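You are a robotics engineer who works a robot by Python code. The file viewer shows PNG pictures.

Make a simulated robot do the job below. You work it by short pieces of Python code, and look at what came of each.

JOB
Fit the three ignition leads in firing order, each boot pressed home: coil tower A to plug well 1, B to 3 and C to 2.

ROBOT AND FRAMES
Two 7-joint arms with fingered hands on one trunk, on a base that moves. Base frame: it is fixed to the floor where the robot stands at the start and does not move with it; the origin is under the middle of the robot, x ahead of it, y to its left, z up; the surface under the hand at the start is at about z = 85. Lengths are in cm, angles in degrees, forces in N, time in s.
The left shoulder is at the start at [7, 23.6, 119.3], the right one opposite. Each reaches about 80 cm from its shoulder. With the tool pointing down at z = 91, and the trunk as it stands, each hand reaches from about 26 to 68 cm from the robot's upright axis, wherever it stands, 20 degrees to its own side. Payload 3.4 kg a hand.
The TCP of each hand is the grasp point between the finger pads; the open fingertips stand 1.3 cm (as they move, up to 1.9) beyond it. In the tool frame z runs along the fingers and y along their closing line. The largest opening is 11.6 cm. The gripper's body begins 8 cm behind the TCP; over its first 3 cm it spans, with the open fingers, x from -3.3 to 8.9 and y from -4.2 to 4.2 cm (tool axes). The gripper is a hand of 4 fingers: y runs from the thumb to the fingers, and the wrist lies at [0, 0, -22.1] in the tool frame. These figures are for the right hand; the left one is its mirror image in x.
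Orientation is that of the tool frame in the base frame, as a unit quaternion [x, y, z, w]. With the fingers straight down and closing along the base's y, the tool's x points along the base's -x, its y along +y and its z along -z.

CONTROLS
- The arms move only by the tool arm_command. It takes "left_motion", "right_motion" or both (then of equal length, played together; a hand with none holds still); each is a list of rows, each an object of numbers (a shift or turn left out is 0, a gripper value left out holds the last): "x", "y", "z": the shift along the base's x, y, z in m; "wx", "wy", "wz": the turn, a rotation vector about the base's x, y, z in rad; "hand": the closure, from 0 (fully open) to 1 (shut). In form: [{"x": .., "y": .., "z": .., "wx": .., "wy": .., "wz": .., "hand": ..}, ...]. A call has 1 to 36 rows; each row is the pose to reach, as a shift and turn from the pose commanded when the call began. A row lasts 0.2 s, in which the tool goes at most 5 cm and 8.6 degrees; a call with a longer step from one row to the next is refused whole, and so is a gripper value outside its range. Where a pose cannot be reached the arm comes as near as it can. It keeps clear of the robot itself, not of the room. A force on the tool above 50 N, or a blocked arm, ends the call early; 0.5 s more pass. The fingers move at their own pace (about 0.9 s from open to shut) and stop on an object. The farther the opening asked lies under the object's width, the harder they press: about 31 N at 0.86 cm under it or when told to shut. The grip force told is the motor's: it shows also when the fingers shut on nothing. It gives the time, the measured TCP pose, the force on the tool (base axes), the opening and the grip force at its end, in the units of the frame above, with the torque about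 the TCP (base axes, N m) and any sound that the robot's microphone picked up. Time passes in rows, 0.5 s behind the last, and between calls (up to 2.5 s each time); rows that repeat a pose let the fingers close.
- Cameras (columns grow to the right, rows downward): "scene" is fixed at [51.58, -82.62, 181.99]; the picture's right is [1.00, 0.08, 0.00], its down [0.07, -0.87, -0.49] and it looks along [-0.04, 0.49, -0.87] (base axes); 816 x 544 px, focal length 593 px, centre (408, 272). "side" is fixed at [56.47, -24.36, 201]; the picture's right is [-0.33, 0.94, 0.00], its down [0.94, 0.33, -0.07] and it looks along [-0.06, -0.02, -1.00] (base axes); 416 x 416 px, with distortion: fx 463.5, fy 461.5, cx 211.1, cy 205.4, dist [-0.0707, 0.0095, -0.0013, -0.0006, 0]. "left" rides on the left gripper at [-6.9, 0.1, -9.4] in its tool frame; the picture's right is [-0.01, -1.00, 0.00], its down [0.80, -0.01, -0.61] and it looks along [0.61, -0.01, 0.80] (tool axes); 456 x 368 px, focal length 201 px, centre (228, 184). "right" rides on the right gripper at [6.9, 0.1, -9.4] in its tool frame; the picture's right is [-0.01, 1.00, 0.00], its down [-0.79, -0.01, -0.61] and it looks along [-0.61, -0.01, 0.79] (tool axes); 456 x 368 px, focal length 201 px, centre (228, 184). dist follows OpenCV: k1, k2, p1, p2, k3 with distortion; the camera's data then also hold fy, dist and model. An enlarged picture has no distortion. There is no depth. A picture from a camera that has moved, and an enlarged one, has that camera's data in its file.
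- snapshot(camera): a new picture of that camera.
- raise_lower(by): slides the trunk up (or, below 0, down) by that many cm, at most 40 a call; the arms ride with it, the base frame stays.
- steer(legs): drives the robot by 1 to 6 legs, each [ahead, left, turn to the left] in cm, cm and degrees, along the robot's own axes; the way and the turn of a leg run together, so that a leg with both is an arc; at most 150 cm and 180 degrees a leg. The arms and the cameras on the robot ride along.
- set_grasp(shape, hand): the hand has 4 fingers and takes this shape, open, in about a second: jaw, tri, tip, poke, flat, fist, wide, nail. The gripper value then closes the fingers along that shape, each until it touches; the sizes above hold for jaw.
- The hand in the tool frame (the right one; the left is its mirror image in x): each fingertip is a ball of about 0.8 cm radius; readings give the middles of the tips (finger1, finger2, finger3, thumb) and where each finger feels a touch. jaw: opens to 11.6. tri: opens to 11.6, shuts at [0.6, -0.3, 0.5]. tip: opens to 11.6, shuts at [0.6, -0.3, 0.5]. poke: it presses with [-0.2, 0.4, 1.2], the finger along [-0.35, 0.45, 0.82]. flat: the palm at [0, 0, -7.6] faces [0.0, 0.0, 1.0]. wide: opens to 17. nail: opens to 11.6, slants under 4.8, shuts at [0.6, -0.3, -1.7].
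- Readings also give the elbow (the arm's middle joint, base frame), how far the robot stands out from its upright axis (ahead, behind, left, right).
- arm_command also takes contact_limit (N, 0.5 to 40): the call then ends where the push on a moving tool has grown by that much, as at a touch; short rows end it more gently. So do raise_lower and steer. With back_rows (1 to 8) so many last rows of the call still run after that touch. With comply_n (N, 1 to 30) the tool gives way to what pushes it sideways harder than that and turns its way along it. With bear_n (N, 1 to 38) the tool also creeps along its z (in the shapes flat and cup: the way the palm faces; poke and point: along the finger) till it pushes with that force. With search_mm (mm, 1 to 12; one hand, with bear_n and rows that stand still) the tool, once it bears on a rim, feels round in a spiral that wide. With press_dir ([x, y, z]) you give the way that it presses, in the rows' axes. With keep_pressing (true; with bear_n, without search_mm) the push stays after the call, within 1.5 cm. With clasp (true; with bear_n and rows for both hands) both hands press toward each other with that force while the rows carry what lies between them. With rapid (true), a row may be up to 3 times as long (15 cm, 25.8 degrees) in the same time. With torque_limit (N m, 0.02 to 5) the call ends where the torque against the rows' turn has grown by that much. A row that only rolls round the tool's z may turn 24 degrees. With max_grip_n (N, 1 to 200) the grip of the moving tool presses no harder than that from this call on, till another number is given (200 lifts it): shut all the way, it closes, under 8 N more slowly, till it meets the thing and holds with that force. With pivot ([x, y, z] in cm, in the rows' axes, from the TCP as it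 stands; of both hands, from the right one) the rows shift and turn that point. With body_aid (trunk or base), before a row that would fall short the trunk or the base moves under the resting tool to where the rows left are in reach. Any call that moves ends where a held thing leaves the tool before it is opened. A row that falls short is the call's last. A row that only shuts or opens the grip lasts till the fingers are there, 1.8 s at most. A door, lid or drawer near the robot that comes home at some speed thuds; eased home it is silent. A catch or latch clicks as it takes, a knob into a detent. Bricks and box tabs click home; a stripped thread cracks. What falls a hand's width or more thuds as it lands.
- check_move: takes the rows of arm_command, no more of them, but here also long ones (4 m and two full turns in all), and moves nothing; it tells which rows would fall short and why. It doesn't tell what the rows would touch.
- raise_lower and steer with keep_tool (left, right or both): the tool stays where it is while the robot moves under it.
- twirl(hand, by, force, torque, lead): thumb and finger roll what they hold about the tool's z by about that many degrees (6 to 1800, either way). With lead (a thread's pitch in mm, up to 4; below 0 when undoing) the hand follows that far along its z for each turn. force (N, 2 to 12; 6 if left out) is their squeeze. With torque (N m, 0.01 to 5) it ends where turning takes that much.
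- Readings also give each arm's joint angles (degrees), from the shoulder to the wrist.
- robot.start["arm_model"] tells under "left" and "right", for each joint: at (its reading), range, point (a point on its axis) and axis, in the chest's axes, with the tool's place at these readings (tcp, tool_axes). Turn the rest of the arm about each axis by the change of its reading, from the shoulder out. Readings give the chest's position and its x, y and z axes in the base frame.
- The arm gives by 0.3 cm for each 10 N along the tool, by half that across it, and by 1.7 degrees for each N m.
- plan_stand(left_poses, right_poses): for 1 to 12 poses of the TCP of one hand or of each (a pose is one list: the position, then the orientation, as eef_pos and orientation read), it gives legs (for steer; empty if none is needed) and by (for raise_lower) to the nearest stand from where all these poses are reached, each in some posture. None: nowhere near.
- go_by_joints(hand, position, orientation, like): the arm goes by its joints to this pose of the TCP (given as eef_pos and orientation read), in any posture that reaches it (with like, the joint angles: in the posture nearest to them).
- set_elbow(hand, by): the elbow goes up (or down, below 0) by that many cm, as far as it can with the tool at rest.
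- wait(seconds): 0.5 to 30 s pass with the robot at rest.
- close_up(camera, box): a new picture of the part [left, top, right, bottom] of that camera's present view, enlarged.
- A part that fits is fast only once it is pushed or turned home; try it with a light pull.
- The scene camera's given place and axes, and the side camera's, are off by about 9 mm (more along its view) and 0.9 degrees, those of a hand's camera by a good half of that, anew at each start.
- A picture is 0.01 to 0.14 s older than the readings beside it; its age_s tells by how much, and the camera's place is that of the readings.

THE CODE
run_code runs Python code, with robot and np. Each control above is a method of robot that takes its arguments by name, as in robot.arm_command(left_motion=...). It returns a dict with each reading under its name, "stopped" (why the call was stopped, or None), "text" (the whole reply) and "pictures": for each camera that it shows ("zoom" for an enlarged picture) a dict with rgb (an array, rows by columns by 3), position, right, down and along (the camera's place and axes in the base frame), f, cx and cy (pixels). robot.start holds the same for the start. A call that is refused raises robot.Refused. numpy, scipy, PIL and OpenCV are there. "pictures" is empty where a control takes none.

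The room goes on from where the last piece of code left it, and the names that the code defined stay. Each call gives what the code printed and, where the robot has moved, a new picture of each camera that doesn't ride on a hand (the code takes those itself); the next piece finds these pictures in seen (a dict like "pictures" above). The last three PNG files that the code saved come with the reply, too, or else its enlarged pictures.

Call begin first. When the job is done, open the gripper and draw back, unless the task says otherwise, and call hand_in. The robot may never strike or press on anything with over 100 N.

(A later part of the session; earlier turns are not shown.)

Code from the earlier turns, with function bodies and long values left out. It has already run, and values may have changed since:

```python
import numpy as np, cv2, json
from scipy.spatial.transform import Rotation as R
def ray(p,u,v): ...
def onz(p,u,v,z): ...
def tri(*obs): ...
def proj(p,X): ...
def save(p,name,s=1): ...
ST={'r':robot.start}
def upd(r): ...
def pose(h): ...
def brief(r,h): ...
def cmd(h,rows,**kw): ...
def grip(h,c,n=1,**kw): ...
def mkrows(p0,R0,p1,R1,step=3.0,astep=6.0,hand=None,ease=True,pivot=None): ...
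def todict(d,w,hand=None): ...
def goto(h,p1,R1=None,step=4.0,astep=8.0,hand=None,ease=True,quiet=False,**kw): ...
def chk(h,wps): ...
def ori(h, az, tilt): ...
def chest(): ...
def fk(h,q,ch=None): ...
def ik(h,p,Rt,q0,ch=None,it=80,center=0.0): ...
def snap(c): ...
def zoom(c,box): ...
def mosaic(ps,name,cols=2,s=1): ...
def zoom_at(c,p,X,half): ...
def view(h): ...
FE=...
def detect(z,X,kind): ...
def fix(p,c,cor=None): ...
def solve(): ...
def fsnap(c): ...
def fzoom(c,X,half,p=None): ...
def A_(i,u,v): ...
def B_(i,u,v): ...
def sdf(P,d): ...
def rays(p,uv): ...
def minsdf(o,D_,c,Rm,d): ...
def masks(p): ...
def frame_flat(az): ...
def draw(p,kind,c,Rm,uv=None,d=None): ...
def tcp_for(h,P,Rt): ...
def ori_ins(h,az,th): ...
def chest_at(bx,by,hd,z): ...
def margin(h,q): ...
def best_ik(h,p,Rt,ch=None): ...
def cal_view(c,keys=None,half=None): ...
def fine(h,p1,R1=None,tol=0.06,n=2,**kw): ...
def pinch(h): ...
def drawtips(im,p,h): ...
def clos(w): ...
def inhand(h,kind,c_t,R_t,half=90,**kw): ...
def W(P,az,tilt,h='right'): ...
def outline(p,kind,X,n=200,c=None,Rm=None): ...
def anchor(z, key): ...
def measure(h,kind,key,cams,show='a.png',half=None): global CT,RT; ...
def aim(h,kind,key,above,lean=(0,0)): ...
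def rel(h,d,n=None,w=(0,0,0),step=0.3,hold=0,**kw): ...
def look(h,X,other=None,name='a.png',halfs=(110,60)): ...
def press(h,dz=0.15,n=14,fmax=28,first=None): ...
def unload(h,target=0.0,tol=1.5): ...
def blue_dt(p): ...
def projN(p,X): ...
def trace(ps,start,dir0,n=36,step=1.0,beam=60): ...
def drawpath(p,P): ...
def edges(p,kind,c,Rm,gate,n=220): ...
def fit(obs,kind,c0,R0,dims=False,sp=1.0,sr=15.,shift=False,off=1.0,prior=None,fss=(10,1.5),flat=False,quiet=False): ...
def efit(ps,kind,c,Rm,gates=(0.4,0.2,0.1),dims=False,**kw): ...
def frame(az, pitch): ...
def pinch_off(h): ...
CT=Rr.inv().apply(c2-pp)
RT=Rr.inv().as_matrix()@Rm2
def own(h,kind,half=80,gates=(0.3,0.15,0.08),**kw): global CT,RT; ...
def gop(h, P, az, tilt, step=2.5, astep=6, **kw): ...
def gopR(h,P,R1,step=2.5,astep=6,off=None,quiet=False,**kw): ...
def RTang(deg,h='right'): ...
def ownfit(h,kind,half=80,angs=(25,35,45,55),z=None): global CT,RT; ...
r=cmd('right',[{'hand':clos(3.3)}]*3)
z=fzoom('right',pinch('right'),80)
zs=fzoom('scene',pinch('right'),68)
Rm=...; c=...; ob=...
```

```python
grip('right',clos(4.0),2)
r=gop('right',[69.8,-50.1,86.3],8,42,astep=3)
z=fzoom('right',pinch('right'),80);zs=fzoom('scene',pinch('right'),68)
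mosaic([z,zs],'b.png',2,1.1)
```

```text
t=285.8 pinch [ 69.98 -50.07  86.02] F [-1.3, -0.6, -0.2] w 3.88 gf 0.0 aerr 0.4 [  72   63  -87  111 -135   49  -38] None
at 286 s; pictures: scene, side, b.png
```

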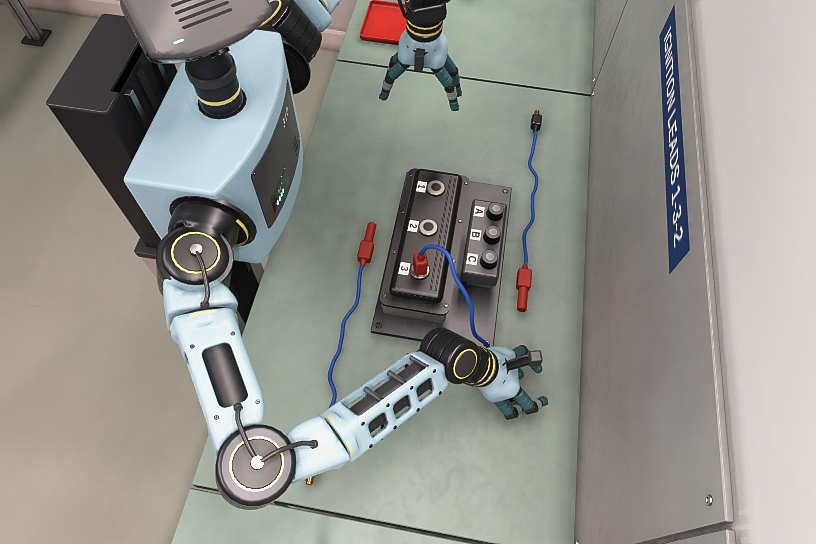

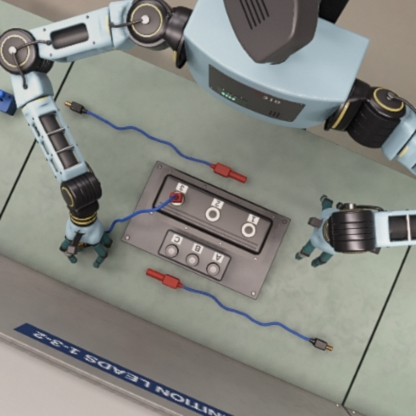

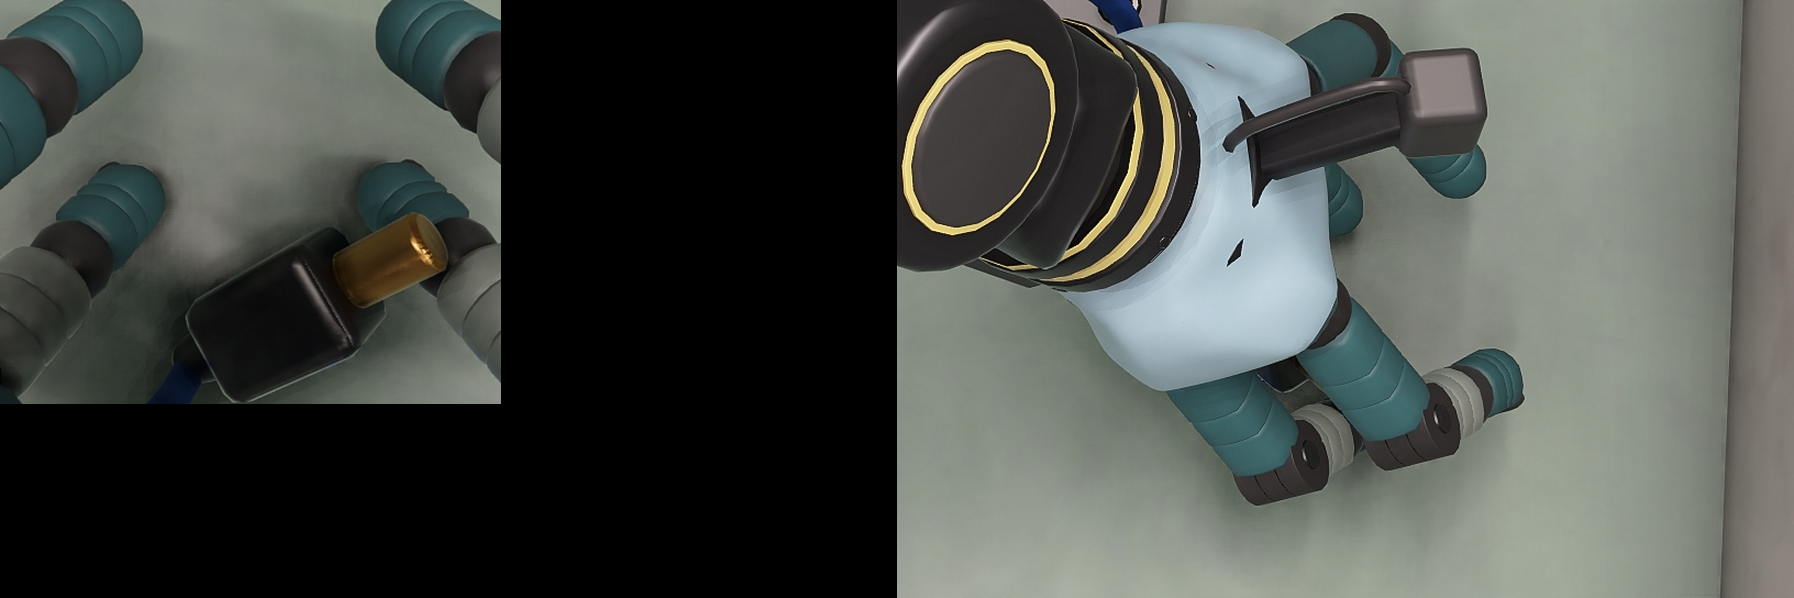

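```python
grip('right',clos(8.0),3)
r=gop('right',[71.5,-51,88],8,20,astep=4,step=1)
r=gop('right',[70,-54,97],0,5,astep=4,step=2)
X=np.array([67,-49,86.3])
z=fsnap('right');zs=fzoom('side',X,50)
mosaic([z,zs],'b.png',2,1.7)
```

```text
t=289.5 pinch [ 71.52 -50.92  88.08] F [-0.2, -1.1, 0.3] w 8.21 gf 0.2 aerr 0.3 [  81   48  -85   89 -106   70  -60] None 
t=291.6 pinch [ 69.95 -54.03  96.93] F [-0.3, -0.5, -0.3] w 8.21 gf 0.0 aerr 0.5 [ 94  42 -86  73 -92  92 -63] None
at 292 s; pictures: scene, side, b.png
```

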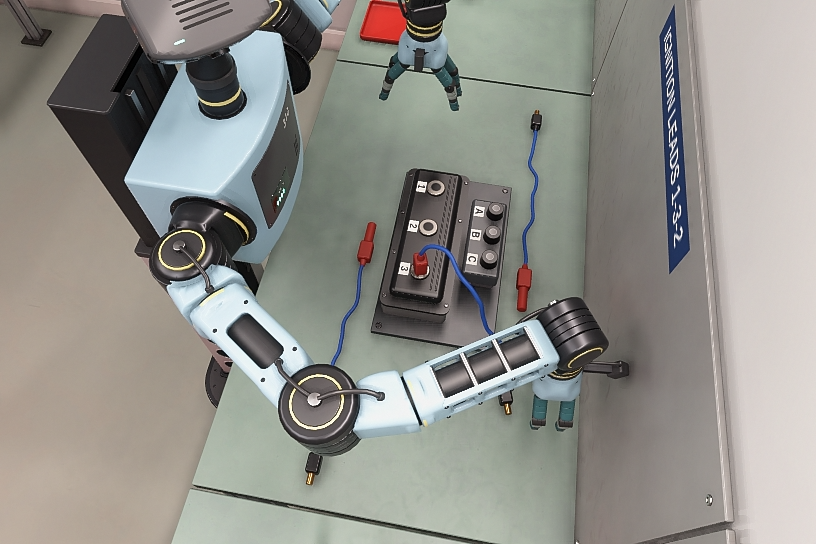

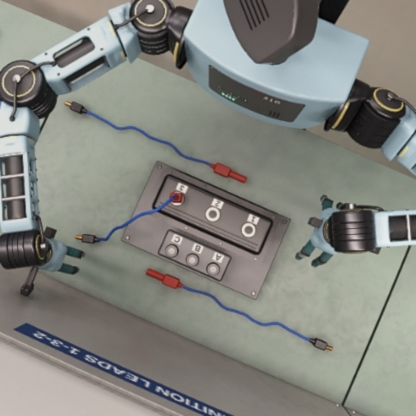

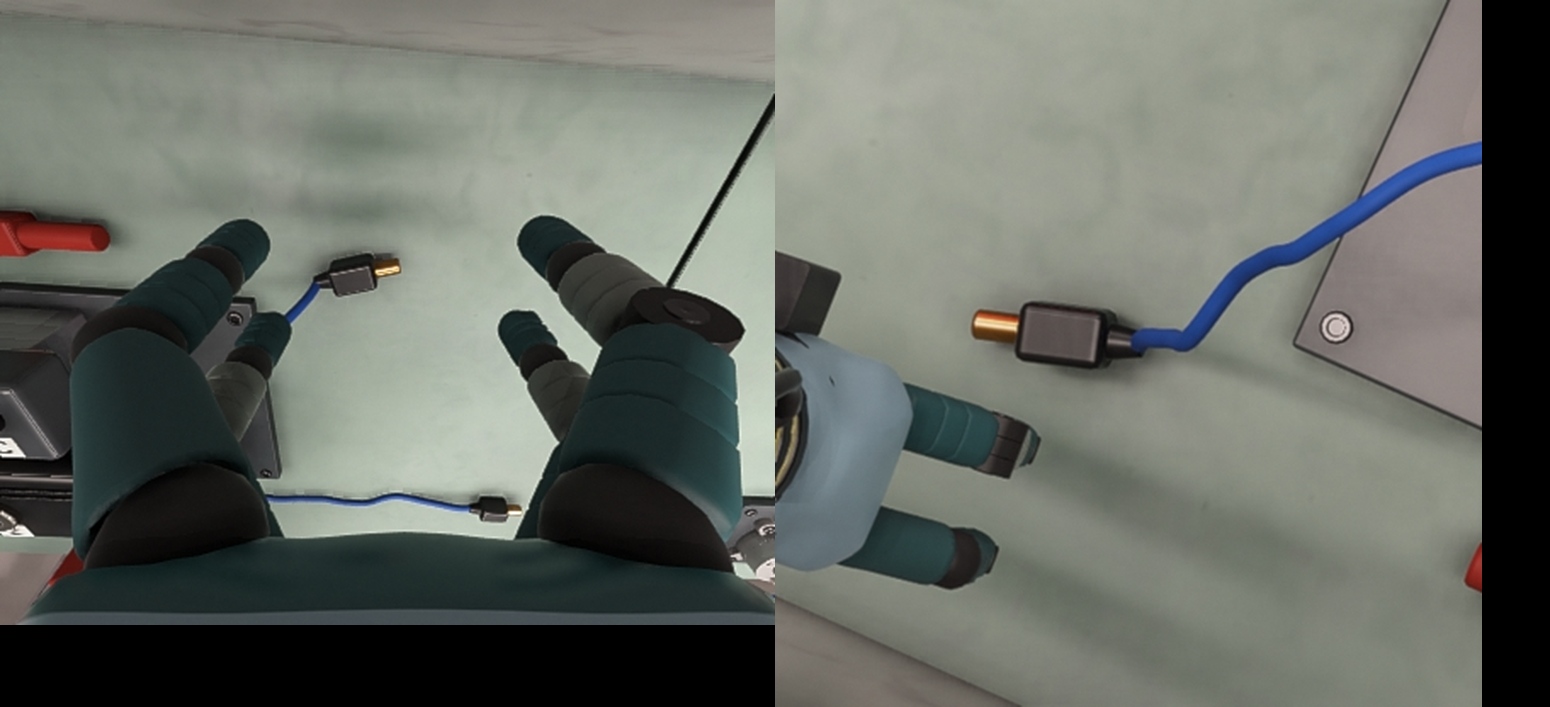

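```python
def handpts(h,w=4.2):
    s=1 if h=='right' else -1;L=[]
    for y in(-1,1):
        for zz_ in(-8.6,-10.6):L.append((7.9*s,y*0.4,zz_,1.3,'cam'))
        for x in(-1.9,1.9):
            L+= [(x,y*(w/2+.8),.5,.8,'tip'),(x,y*(w/4+2.4),-1.3,.95,'mid'),(x,y*min(4.0+w/5,6),-3.2,1.2,'kn'),(x,y*3.4,-7,1.3,'fb'),(x*.8,y*2.5,-9.5,1.8,'palm'),(x*.8,y*2.5,-12.5,1.8,'palm')]
    L+=[(5*s,0,-11.5,1,'brk'),(-5.2*s,0,-13.5,1.8,'box'),(0,0,-17,4,'wr'),(0,0,-22.1,5.8,'wr')]
    return np.array([l[:3] for l in L]),np.array([l[3] for l in L]),[l[4] for l in L]
EO=np.array([51.58,-24.38,0]);ER=R.from_euler('z',-4.65,degrees=True)
BOX={'cover':([-5.6,-14.8,85],[5.6,14.8,91.5]),'cover2':([-4.3,-13.6,85],[4.3,13.6,94.3]),'coil':([7.2,-8.2,85],[13.6,8.2,94.4]),'plate':([-7.4,-18.5,85],[15,18.5,85.8])}
def env(X):
    out={'wall':(84.3+0.081*X[:,1]-X[:,0])*0.997,'table':X[:,2]-85}
    L=ER.inv().apply(X-EO)
    for k,(lo,hi) in BOX.items():
        q=np.maximum(np.array(lo)-L,L-np.array(hi));out[k]=np.linalg.norm(np.maximum(q,0),axis=1)+np.minimum(q.max(1),0)
    for k in 'ABC':
        q=np.c_[np.linalg.norm(X[:,:2]-FE[k][:2],axis=1)-1.45,X[:,2]-96.2];out[k]=np.linalg.norm(np.maximum(q,0),axis=1)+np.minimum(q.max(1),0)
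    for k in FIT:
        q=np.c_[np.linalg.norm(X[:,:2]-FE[k][:2],axis=1)-1.45,X[:,2]-FE[k][2]-(3.9 if k[0]=='w' else 3.1)];out['boot'+k]=np.linalg.norm(np.maximum(q,0),axis=1)+np.minimum(q.max(1),0)
    return out
FIT=['w3']
def clear(h,p,Rt,w=4.2,top=3):
    Pt,rad,nm=handpts(h,w);X=p+Rt.apply(Pt);o=[]
    for k,d in env(X).items():
        i=np.argmin(d-rad);o.append((round(float(d[i]-rad[i]),1),k,nm[i]))
    return sorted(o)[:top]
def cabclear(h,p,Rt,cab,w=4.2):
    Pt,rad,nm=handpts(h,w);X=p+Rt.apply(Pt);d=np.linalg.norm(X[:,None]-cab[None],axis=2)-rad[:,None]-0.38
    i,j=np.unravel_index(d.argmin(),d.shape);return round(float(d[i,j]),1),nm[i],int(j)
print(clear('right',*pose('right'),8))
_cmd=cmd
def cmd(h,rows,**kw):
    p0,R0=pose(h);w=ST['r'][h+'_width'];c0={k:d for d,k,_ in clear(h,p0,R0,w,20)}
    for row in rows:
        p=p0+100*np.array([row.get(k,0) for k in 'xyz']);Rt=R.from_rotvec([row.get(k,0) for k in('wx','wy','wz')])*R0
        for d,k,nm in clear(h,p,Rt,w,20):
            lim=1.2 if k=='wall' else (-0.6 if nm in('tip','mid') else 0.0)
            if d<min(lim,c0[k]-0.15) and not kw.get('force_ok'):raise RuntimeError(f'clearance {d} {k} {nm} at {p}')
    kw.pop('force_ok',None)
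    return _cmd(h,rows,**kw)
gop('right',[65,-56,97],-20,0,hand=clos(4.4))
gop('right',[68.5,-56,93],-75,15)
X=np.array([67.3,-52,86.1]);z1_=fzoom('right',X,55)
print(onz(zs,(1063-775)/1.7,335/1.7,87),onz(zs,(975-775)/1.7,325/1.7,86))
mosaic([draw(z1_,'blk',X,frame_flat(-75)),fsnap('right')],'b.png',2,1.7)
```

```text
[(-0.3, 'wall', 'cam'), (11.0, 'table', 'tip'), (12.5, 'plate', 'tip')]
t=293.2 pinch [ 64.99 -55.93  97.13] F [-0.1, 0.7, 0.4] w 4.35 gf 0.1 aerr 0.2 [ 93  51 -85  82 -89  98 -42] None 
t=296.6 pinch [ 68.54 -55.95  93.04] F [0.0, 0.6, 0.2] w 4.36 gf 0.1 aerr 0.2 [  91   46  -89   84 -104   96   18] None 
[ 67.09 -51.41  87.  ] [ 67.88 -54.73  86.  ]
at 297 s; pictures: scene, side, b.png
```

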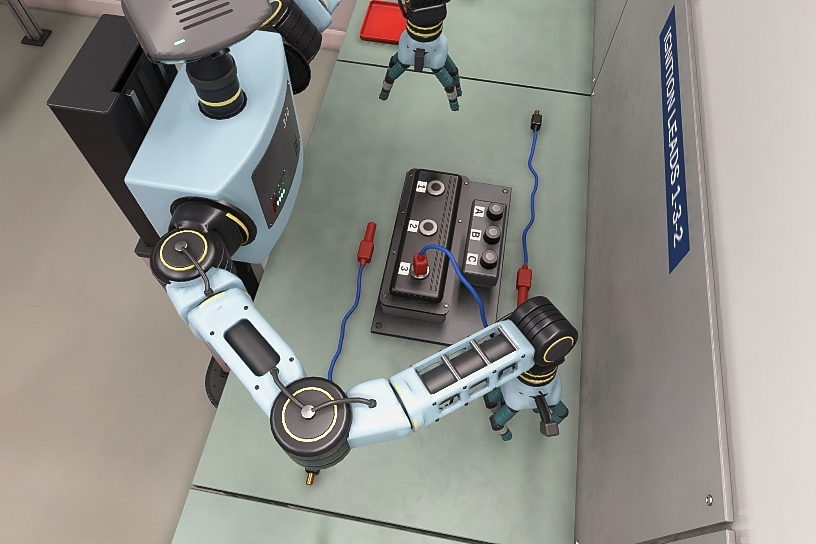

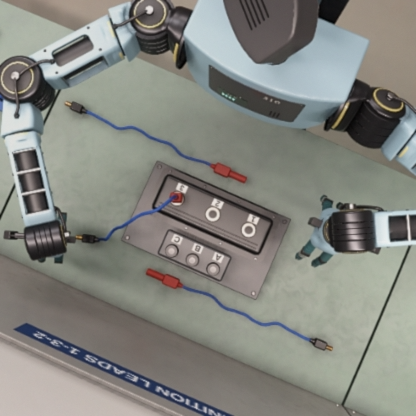

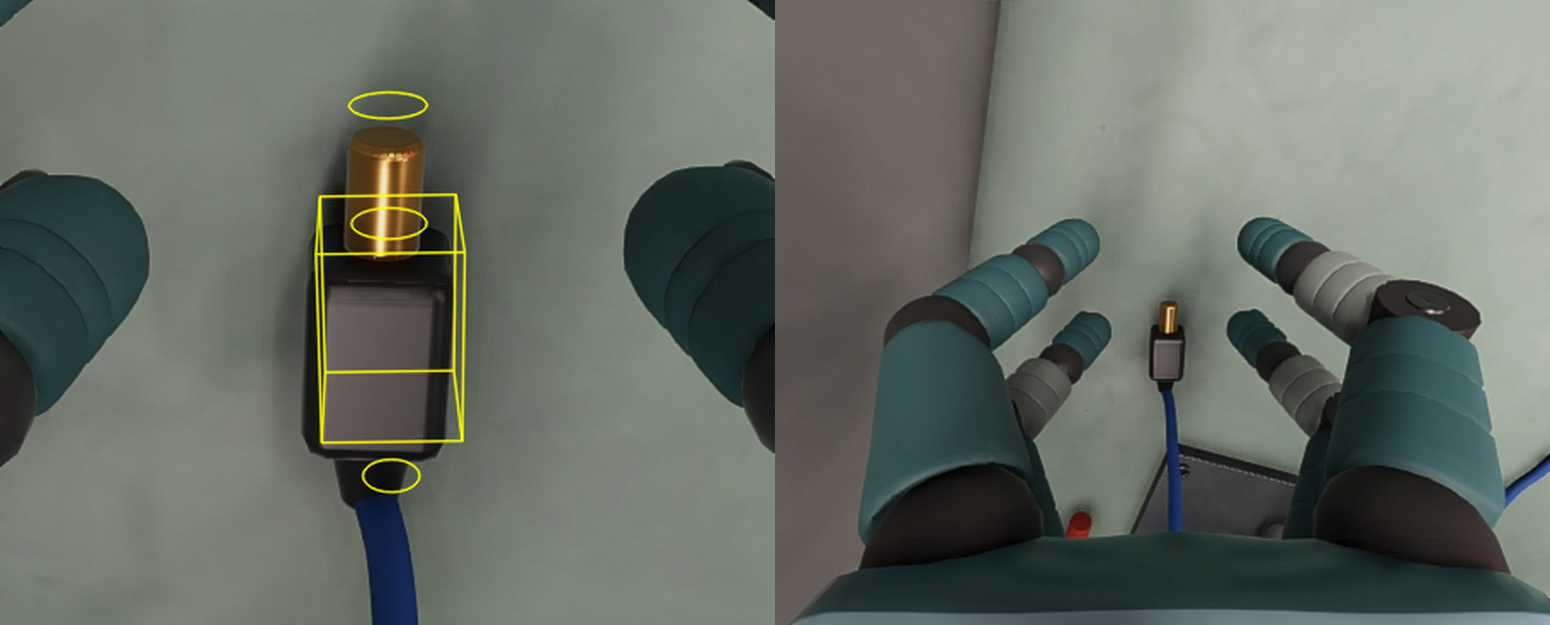

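```python
c,Rm,d,ob=efit([z1_],'blk',np.array([67.3,-51.45,86.02]),frame_flat(-78),gates=(0.3,0.15,0.08),flat=True);azp=np.degrees(np.arctan2(Rm[1,2],Rm[0,2]));print(c,azp)
X=np.array([60,-42,95]);a=fzoom('scene',X,140);b=fzoom('side',X,80)
cab,cst=trace([a,b,fsnap('right')],FE['w3']+[0,0,5.1],[0,0,1],n=36);print(cst);print(cab[::3].round(1))
for t in (10,20,30,40):print(t,cabclear('right',*W(c,azp,t),cab),clear('right',*W(c,azp,t)))
for az in (25,30,35):
    wps=[W(c,azp,20),W([69,-51,88],-20,20),W([70,-50,87],az,20),W([70,-50,86],az,45),W([70,-50,86],az,66),W([69,-49,98],az,20),W([65,-40,105],-50,-25),W([63,-25.3,103],-60,-30)]
    print(az,chk('right',wps)['text'].split('\n')[0])
mosaic([draw(z1_,'blk',c,Rm,ob[0][1]),drawpath(b,cab)],'b.png',2,1.5)
```

```text
fit: med |e| 0.019 cm, inliers 1.00 
[ 67.38 -51.5   86.02] -78.42763035615792
52.16964306259042
[[ 50.8 -33.4  99.7]
 [ 51.6 -33.8 102.6]
 [ 53.4 -34.6 104.7]
 [ 55.6 -36.5 105.5]
 [ 57.1 -38.8 104.5]
 [ 58.9 -40.4 102.7]
 [ 60.7 -41.9 100.8]
 [ 61.8 -43.6  98.6]
 [ 62.2 -43.9  95.8]
 [ 61.5 -43.3  93.1]
 [ 60.5 -43.4  90.3]
 [ 59.7 -43.2  87.4]
 [ 58.5 -42.7  84.8]]
10 (2.5, 'box', 22) [(0.1, 'table', 'tip'), (6.2, 'wall', 'kn'), (7.3, 'plate', 'mid')]
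20 (1.3, 'box', 23) [(0.1, 'table', 'tip'), (6.4, 'wall', 'kn'), (7.0, 'plate', 'mid')]
30 (0.1, 'palm', 23) [(0.1, 'table', 'tip'), (6.5, 'plate', 'kn'), (6.7, 'coil', 'box')]
40 (-1.2, 'palm', 24) [(0.2, 'table', 'tip'), (4.9, 'coil', 'box'), (5.1, 'C', 'wr')]
25 every row is in reach
30 every row is in reach
35 every row is in reach
at 297 s; pictures: scene, side, b.png
```

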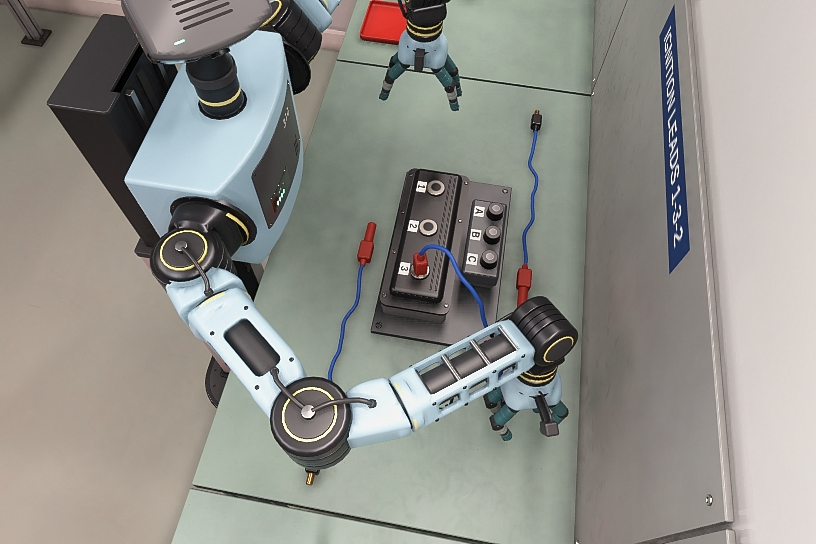

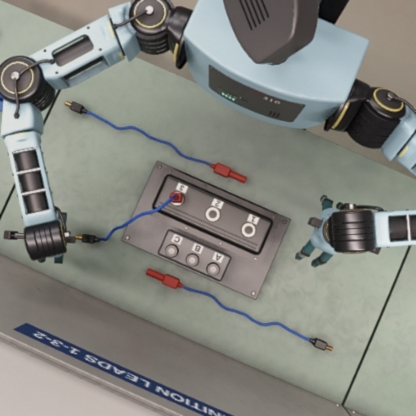

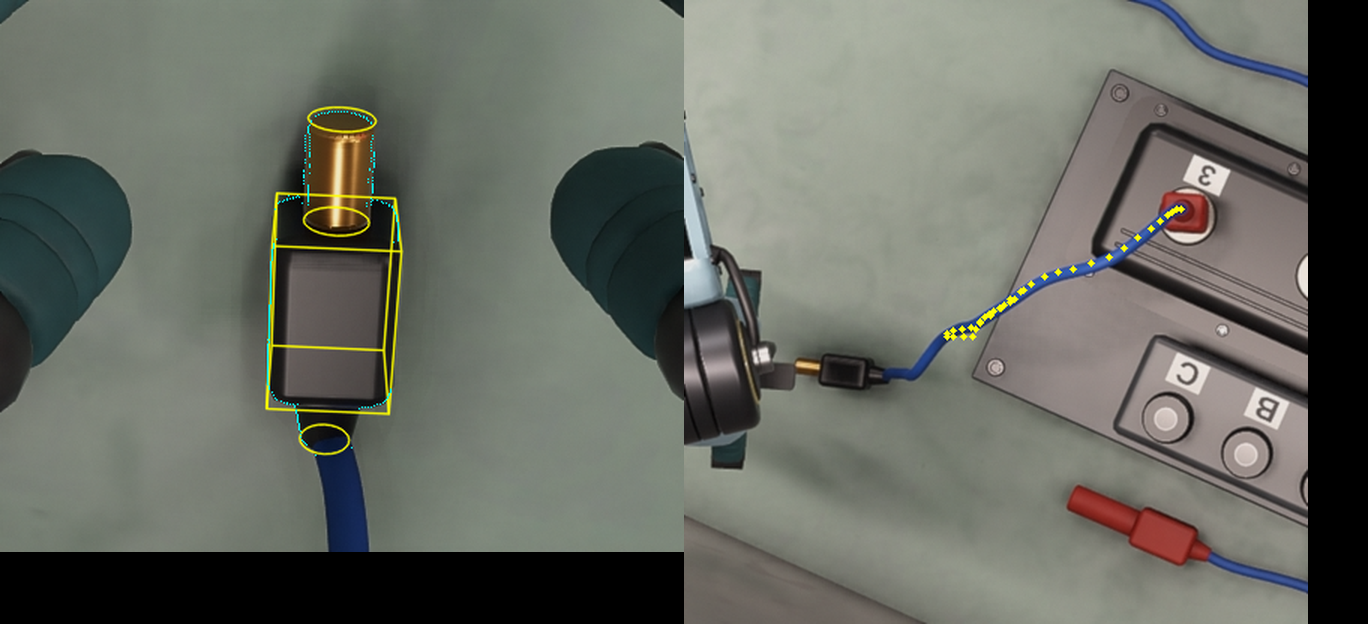

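```python
a_=Rm[:,2];P=c.copy();P[2]=86.05
gop('right',P+2.0*a_+[0,0,1.2],azp,12,step=1.5,hand=clos(4.0))
gop('right',P,azp,12,step=0.5,contact_limit=4)
z=fzoom('right',P,80)
c2,Rm2,d,ob=efit([z],'blk',c,Rm,gates=(0.3,0.15,0.08),flat=True);print(c2,np.degrees(np.arctan2(Rm2[1,2],Rm2[0,2])),pinch('right'))
mosaic([draw(z,'blk',c2,Rm2,ob[0][1]),fsnap('right')],'a.png',2,1.7)
```

```text
t=298.5 pinch [ 67.69 -53.65  87.2 ] F [-0.6, -0.3, -0.2] w 4.06 gf 0.0 aerr 0.2 [  84   45  -90   85 -105   91   25] None 
t=300.6 pinch [ 67.45 -51.35  86.03] F [0.2, -0.7, 1.4] w 4.06 gf 0.1 aerr 0.4 [  83   42  -90   85 -105   90   28] None 
  fit: med |e| 0.016 cm, inliers 1.00 
[ 67.4  -51.53  86.02] -77.71515221615988 [ 67.45 -51.35  86.03]
at 301 s; pictures: scene, side, a.png
```

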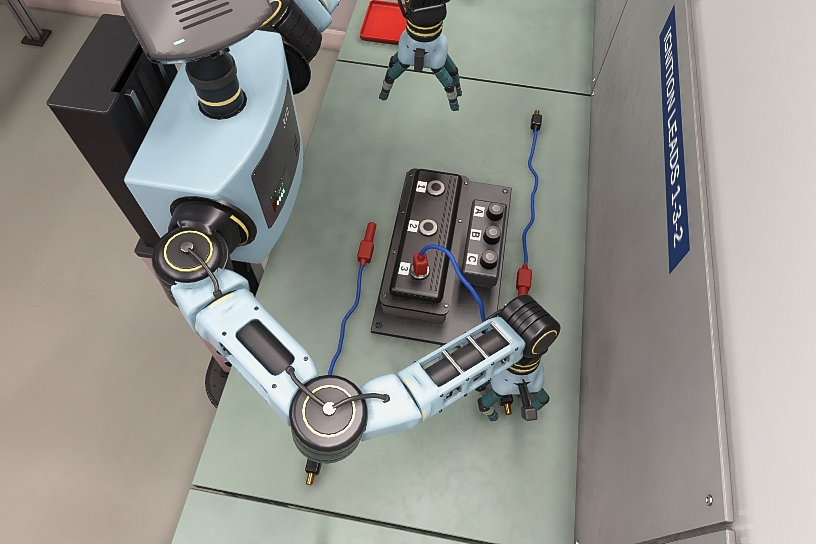

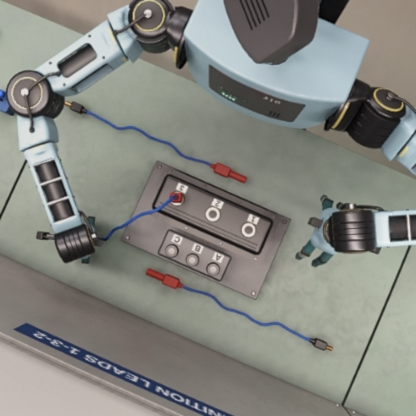

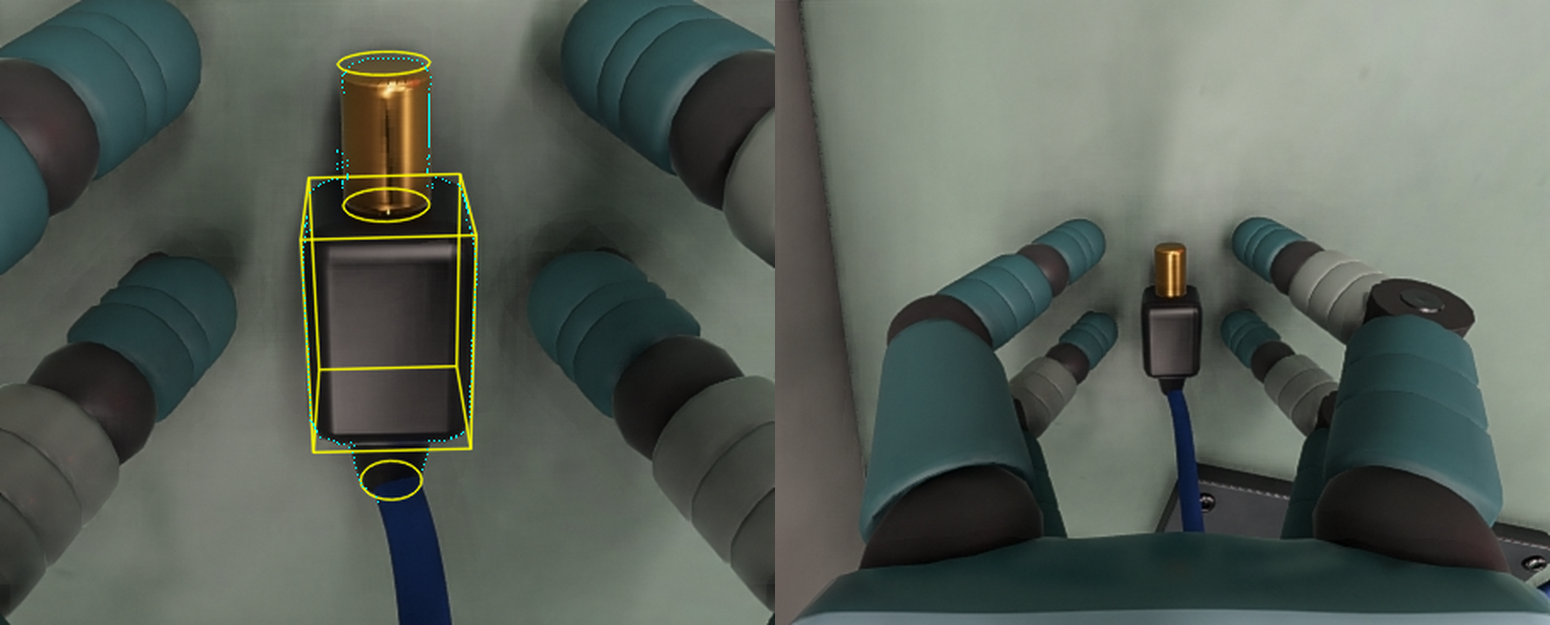

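```python
rel('right',[0.02,-0.2,0.05],n=1)
r=cmd('right',[{'hand':clos(w)} for w in (3.2,2.5,2.0,1.6,1.35,1.35,1.35)]);brief(r,'right');print(r['right_touch'],r['right_fingertips'])
rel('right',[0,0,1.5],step=0.5)
gop('right',[68,-51,87.8],28,14)
r=gop('right',[68,-51,86.05],28,14,step=0.3,contact_limit=3)
zc=86.15;ims=[]
for t in (25,35,45,55,62,67):
    r=gop('right',[68,-51,zc],28,t,astep=3)
    r=upd(robot.wait(seconds=0.5));f=r['right_mean force'][2];print('   f',r['right_mean force'],r['right_touch'],r['right_finger_force'])
    if t in(45,67):ims.append(fzoom('right',pinch('right'),80))
    if r['stopped'] or f>13:break
    zc=pinch('right')[2]+(0.1 if f>9 else (-0.1 if pinch('right')[2]>86.15 else 0))
mosaic(ims+[fzoom('right',pinch('right'),80)],'a.png',3,1.3)
```

```text
t=301.2 right pos [ 67.65 -53.31  86.74] q [0.77, -0.63, 0.079, 0.07] F [-0.3, 0.6, 0.1] T [0.0, -0.03, 0.01] w 4.04 gf 0.0 stop: None
t=303.9 right pos [ 67.64 -53.3   86.79] q [0.77, -0.629, 0.079, 0.069] F [0.0, 0.1, 0.6] T [0.02, 0.02, 0.0] w 1.63 gf 11.6 stop: None
[None, [-1.88, 1.1, 0.41], [-1.87, -1.1, 0.35], None] [[1.86, 0.15, 0.02], [-1.86, 1.61, 0.36], [-1.86, -1.7, 0.39], [1.91, -0.92, 0.17]]
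t=305.1 right pos [ 67.78 -53.35  88.1 ] q [0.77, -0.63, 0.079, 0.07] F [-0.2, 0.2, -0.2] T [0.0, -0.01, 0.0] w 1.64 gf 10.6 stop: None
t=311.2 pinch [ 67.97 -51.14  88.13] F [0.1, -0.2, 0.6] w 1.63 gf 10.4 aerr 0.4 [ 84  51 -88  91 -96  73 -82] None 
t=313.9 pinch [ 67.89 -51.01  85.98] F [0.8, 0.6, 1.3] w 1.63 gf 10.9 aerr 0.4 [ 82  51 -89  90 -97  70 -82] None 
t=315.7 pinch [ 67.93 -50.91  86.17] F [-0.7, 0.2, 1.5] w 1.31 gf 0.0 aerr 0.3 [  79   59  -88  100 -101   59  -80] None 
   f [-0.71, 0.15, 1.7] [None, [-1.77, 1.13, 0.64], [-1.88, -1.08, 0.45], None] 0.0
t=318.1 pinch [ 68.13 -51.12  86.23] F [-0.2, 1.0, 1.8] w 1.39 gf 0.1 aerr 0.3 [  75   66  -87  106 -106   47  -78] None 
   f [0.27, 1.19, 1.75] [None, [-1.73, 1.02, 0.53], [-1.8, -1.06, 0.54], None] 0.1
t=320.4 pinch [ 67.95 -50.96  86.19] F [0.2, -1.0, 5.1] w 1.4 gf 0.0 aerr 0.2 [  70   71  -87  111 -112   33  -75] None 
   f [0.1, -0.46, 4.47] [None, [-1.8, 1.07, 0.56], [-1.92, -1.05, 0.52], None] 0.1
t=322.8 pinch [ 67.99 -50.94  86.21] F [1.5, -0.5, 7.8] w 1.4 gf 0.1 aerr 0.3 [  64   75  -86  113 -123   19  -68] None 
   f [1.06, -0.9, 7.12] [None, [-1.79, 1.09, 0.46], [-1.94, -1.15, 0.52], None] 0.0
t=324.7 pinch [ 67.88 -50.98  86.11] F [0.4, 0.5, 7.1] w 1.4 gf 0.1 aerr 0.2 [  52   77  -78  113 -143   10  -53] None 
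   f [0.9, -0.19, 8.11] [None, [-1.77, 1.1, 0.51], [-1.88, -1.09, 0.56], None] 0.1
t=326.5 pinch [ 68.   -51.08  86.2 ] F [-1.0, 0.4, 8.2] w 1.39 gf 0.0 aerr 0.2 [  34   76  -62  112 -159    6  -41] None 
   f [-0.82, -0.39, 8.35] [None, [-1.9, 1.1, 0.54], [-1.9, -1.15, 0.48], None] 0.0
at 327 s; pictures: scene, side, a.png
```

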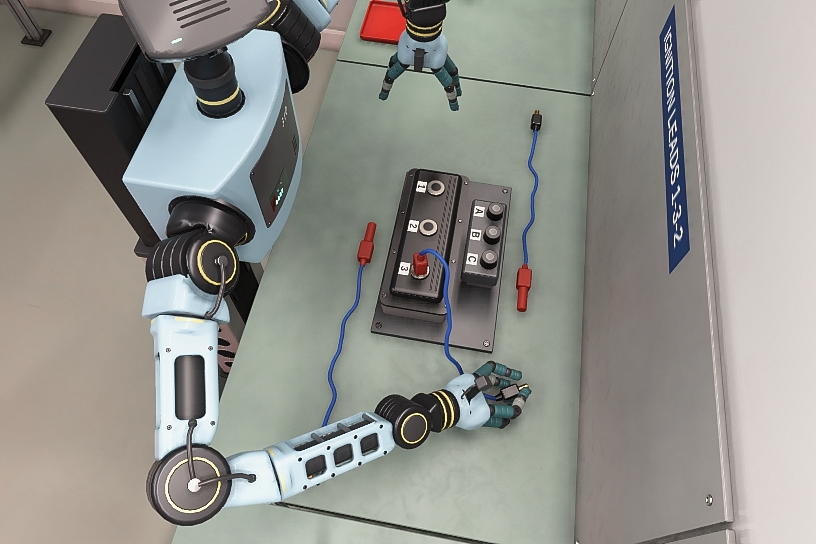

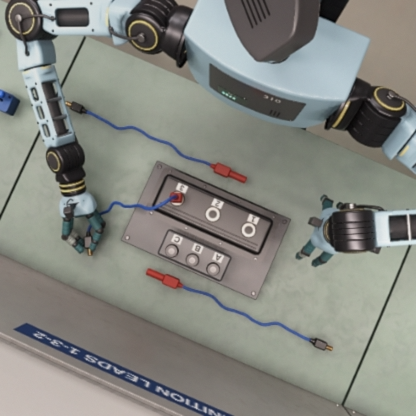

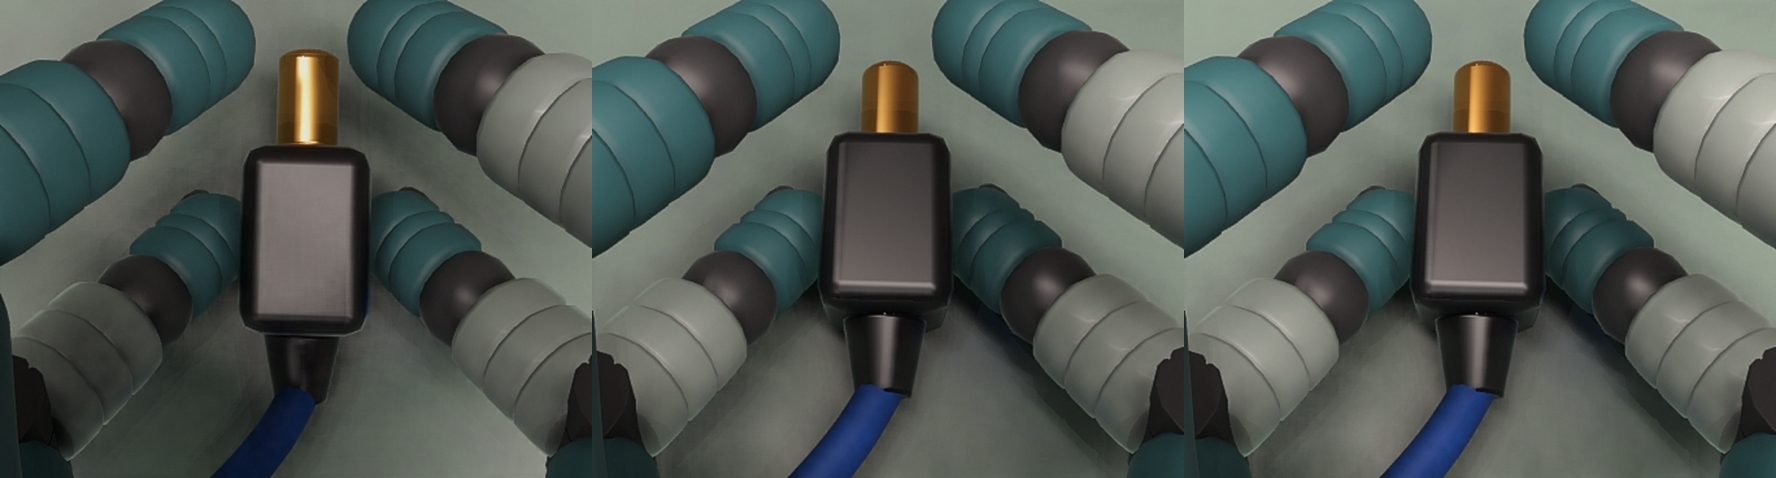

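```python
r=cmd('right',[{'hand':clos(0.95)}]*3);brief(r,'right')
gop('right',[67.5,-51,88.5],27,60,step=1,astep=3)
im=ownfit('right','blk',angs=(28,))
gop('right',[66,-50,93],15,42,step=2,astep=4)
gop('right',[65,-48,98],-30,22,step=2,astep=5)
im2=ownfit('right','blk',angs=(28,))
mosaic([im,im2],'a.png',2,1.7)
```

```text
t=328.4 right pos [ 68.4  -51.06  87.86] q [0.809, 0.202, 0.535, -0.134] F [-1.3, 0.5, 5.6] T [0.01, 0.08, -0.05] w 0.94 gf 0.0 stop: None
t=330.8 pinch [ 67.67 -50.97  88.42] F [0.5, 0.8, -0.7] w 0.94 gf 0.1 aerr 0.3 [  56   79  -78  117 -133   16  -60] None 
  fit: med |e| 0.020 cm, inliers 0.97 
28 score 298 CT [-2.03 -0.16  0.77] angle 31.2
t=333.2 pinch [ 66.06 -50.    93.02] F [0.2, -0.5, 0.0] w 0.94 gf 0.1 aerr 0.2 [  68   72  -72  123 -122   56  -52] None 
t=336.6 pinch [ 64.92 -48.04  97.99] F [0.8, -0.4, -0.6] w 0.94 gf 0.1 aerr 0.3 [  80   47  -68  108 -115  102  -11] None 
  fit: med |e| 0.016 cm, inliers 1.00 
28 score 381 CT [-1.82 -0.32  0.58] angle 28.1
at 337 s; pictures: scene, side, a.png
```

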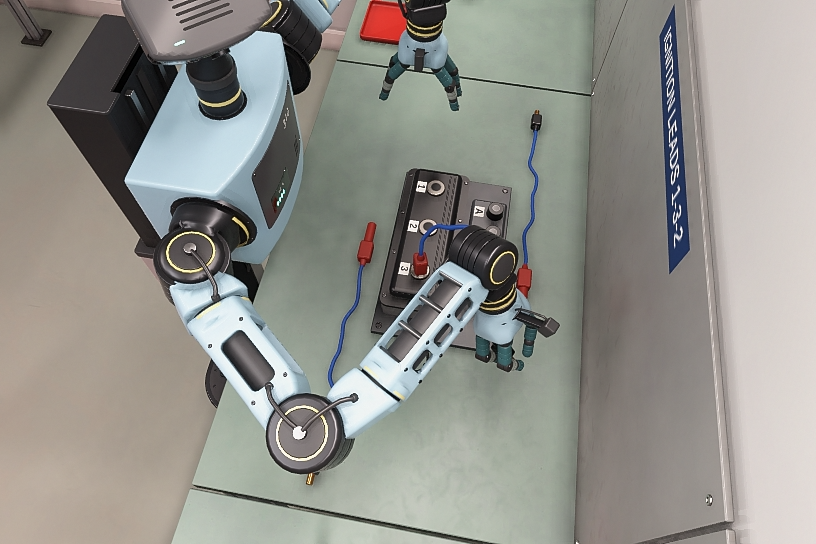

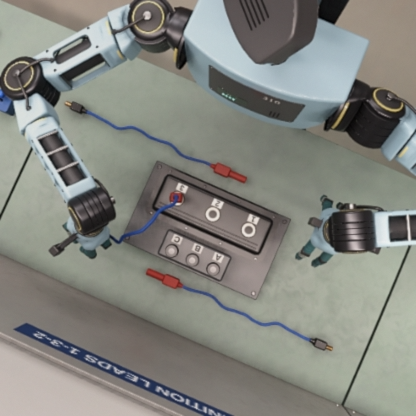

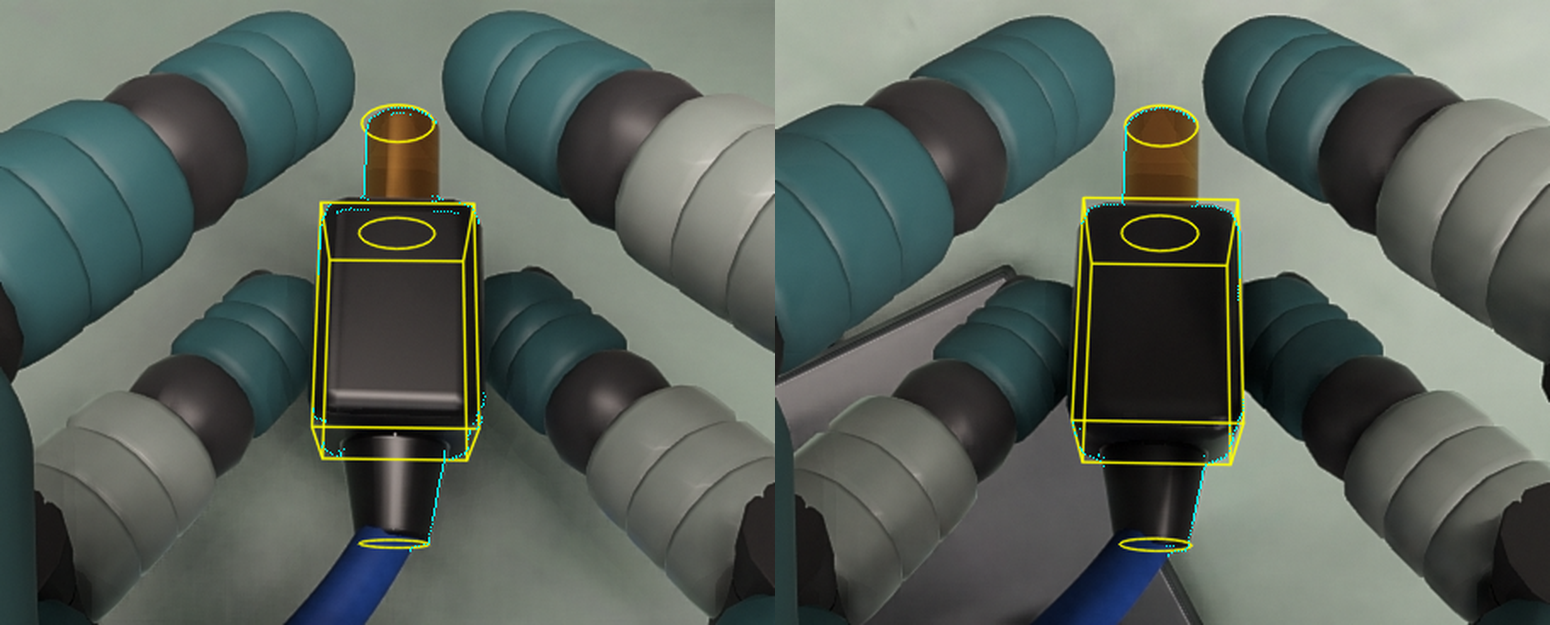

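```python
r=upd(robot.raise_lower(by=4,keep_tool='right'))
gop('right',[64.5,-43,102],-60,-5,step=2,astep=5)
gop('right',[64,-35,103],-62,-28,step=2,astep=5)
print(chk('left',[([60,-6,105],ori('left',72,-10)),([67,-11,101],ori('left',72,-25))])['text'])
goto('left',[60,-5,106],ori('left',72,-10))
goto('left',[67,-11,101],ori('left',72,-25))
gop('right',FE['B']+[0,0,5.3],-62,-28,step=2,astep=5)
zr=fzoom('right',FE['B']+[0,0,3],85);zl=fzoom('left',FE['B']+[0,0,3.5],60)
pp,Rr=pose('right');c0=pp+Rr.apply(CT);R0=Rr.as_matrix()@RT
mosaic([draw(zr,'blk',c0,R0),draw(zl,'blk',c0,R0)],'a.png',2,1.7)
```

```text
t=344.1 pinch [ 64.54 -42.88 102.08] F [0.1, -1.1, -0.3] w 0.94 gf 0.1 aerr 0.4 [ 83  39 -69  87 -91 105  14] None 
t=346.0 pinch [ 63.97 -35.09 102.96] F [0.1, -0.1, 0.8] w 0.94 gf 0.0 aerr 0.2 [ 78  32 -64  77 -77 100  16] None 
every row is in reach
left fingertips at the last pose, as now bent (base frame): [[61.2, -7.7, 99.7], [60.1, -11.0, 101.3], [72.7, -15.1, 101.3], [73.8, -11.8, 99.7]]
t=347.7 left pos [ 60.1   -5.09 106.  ] q [-0.584, 0.807, -0.049, -0.074] F [0.2, 0.1, -0.1] T [0.01, 0.02, 0.03] w 11.59 gf 0.1 stop: None
   err [ 0.1  -0.09  0.  ] 0.5 deg joints [112.6, 60.0, -99.0, 108.6, -67.6, 90.9, 34.9]
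t=349.0 left pos [ 66.8  -11.1  100.89] q [-0.576, 0.789, -0.128, -0.171] F [-0.2, -0.5, 0.2] T [0.04, 0.02, -0.03] w 11.59 gf 0.0 stop: None
   err [-0.2  -0.1  -0.11] 0.5 deg joints [99.3, 48.4, -97.4, 88.4, -61.4, 78.9, 23.5]
t=351.6 pinch [ 63.1  -25.21 101.61] F [0.0, 0.6, -1.4] w 0.94 gf 0.1 aerr 0.2 [ 78  20 -67  76 -80  95  24] None
at 352 s; pictures: scene, side, a.png
```

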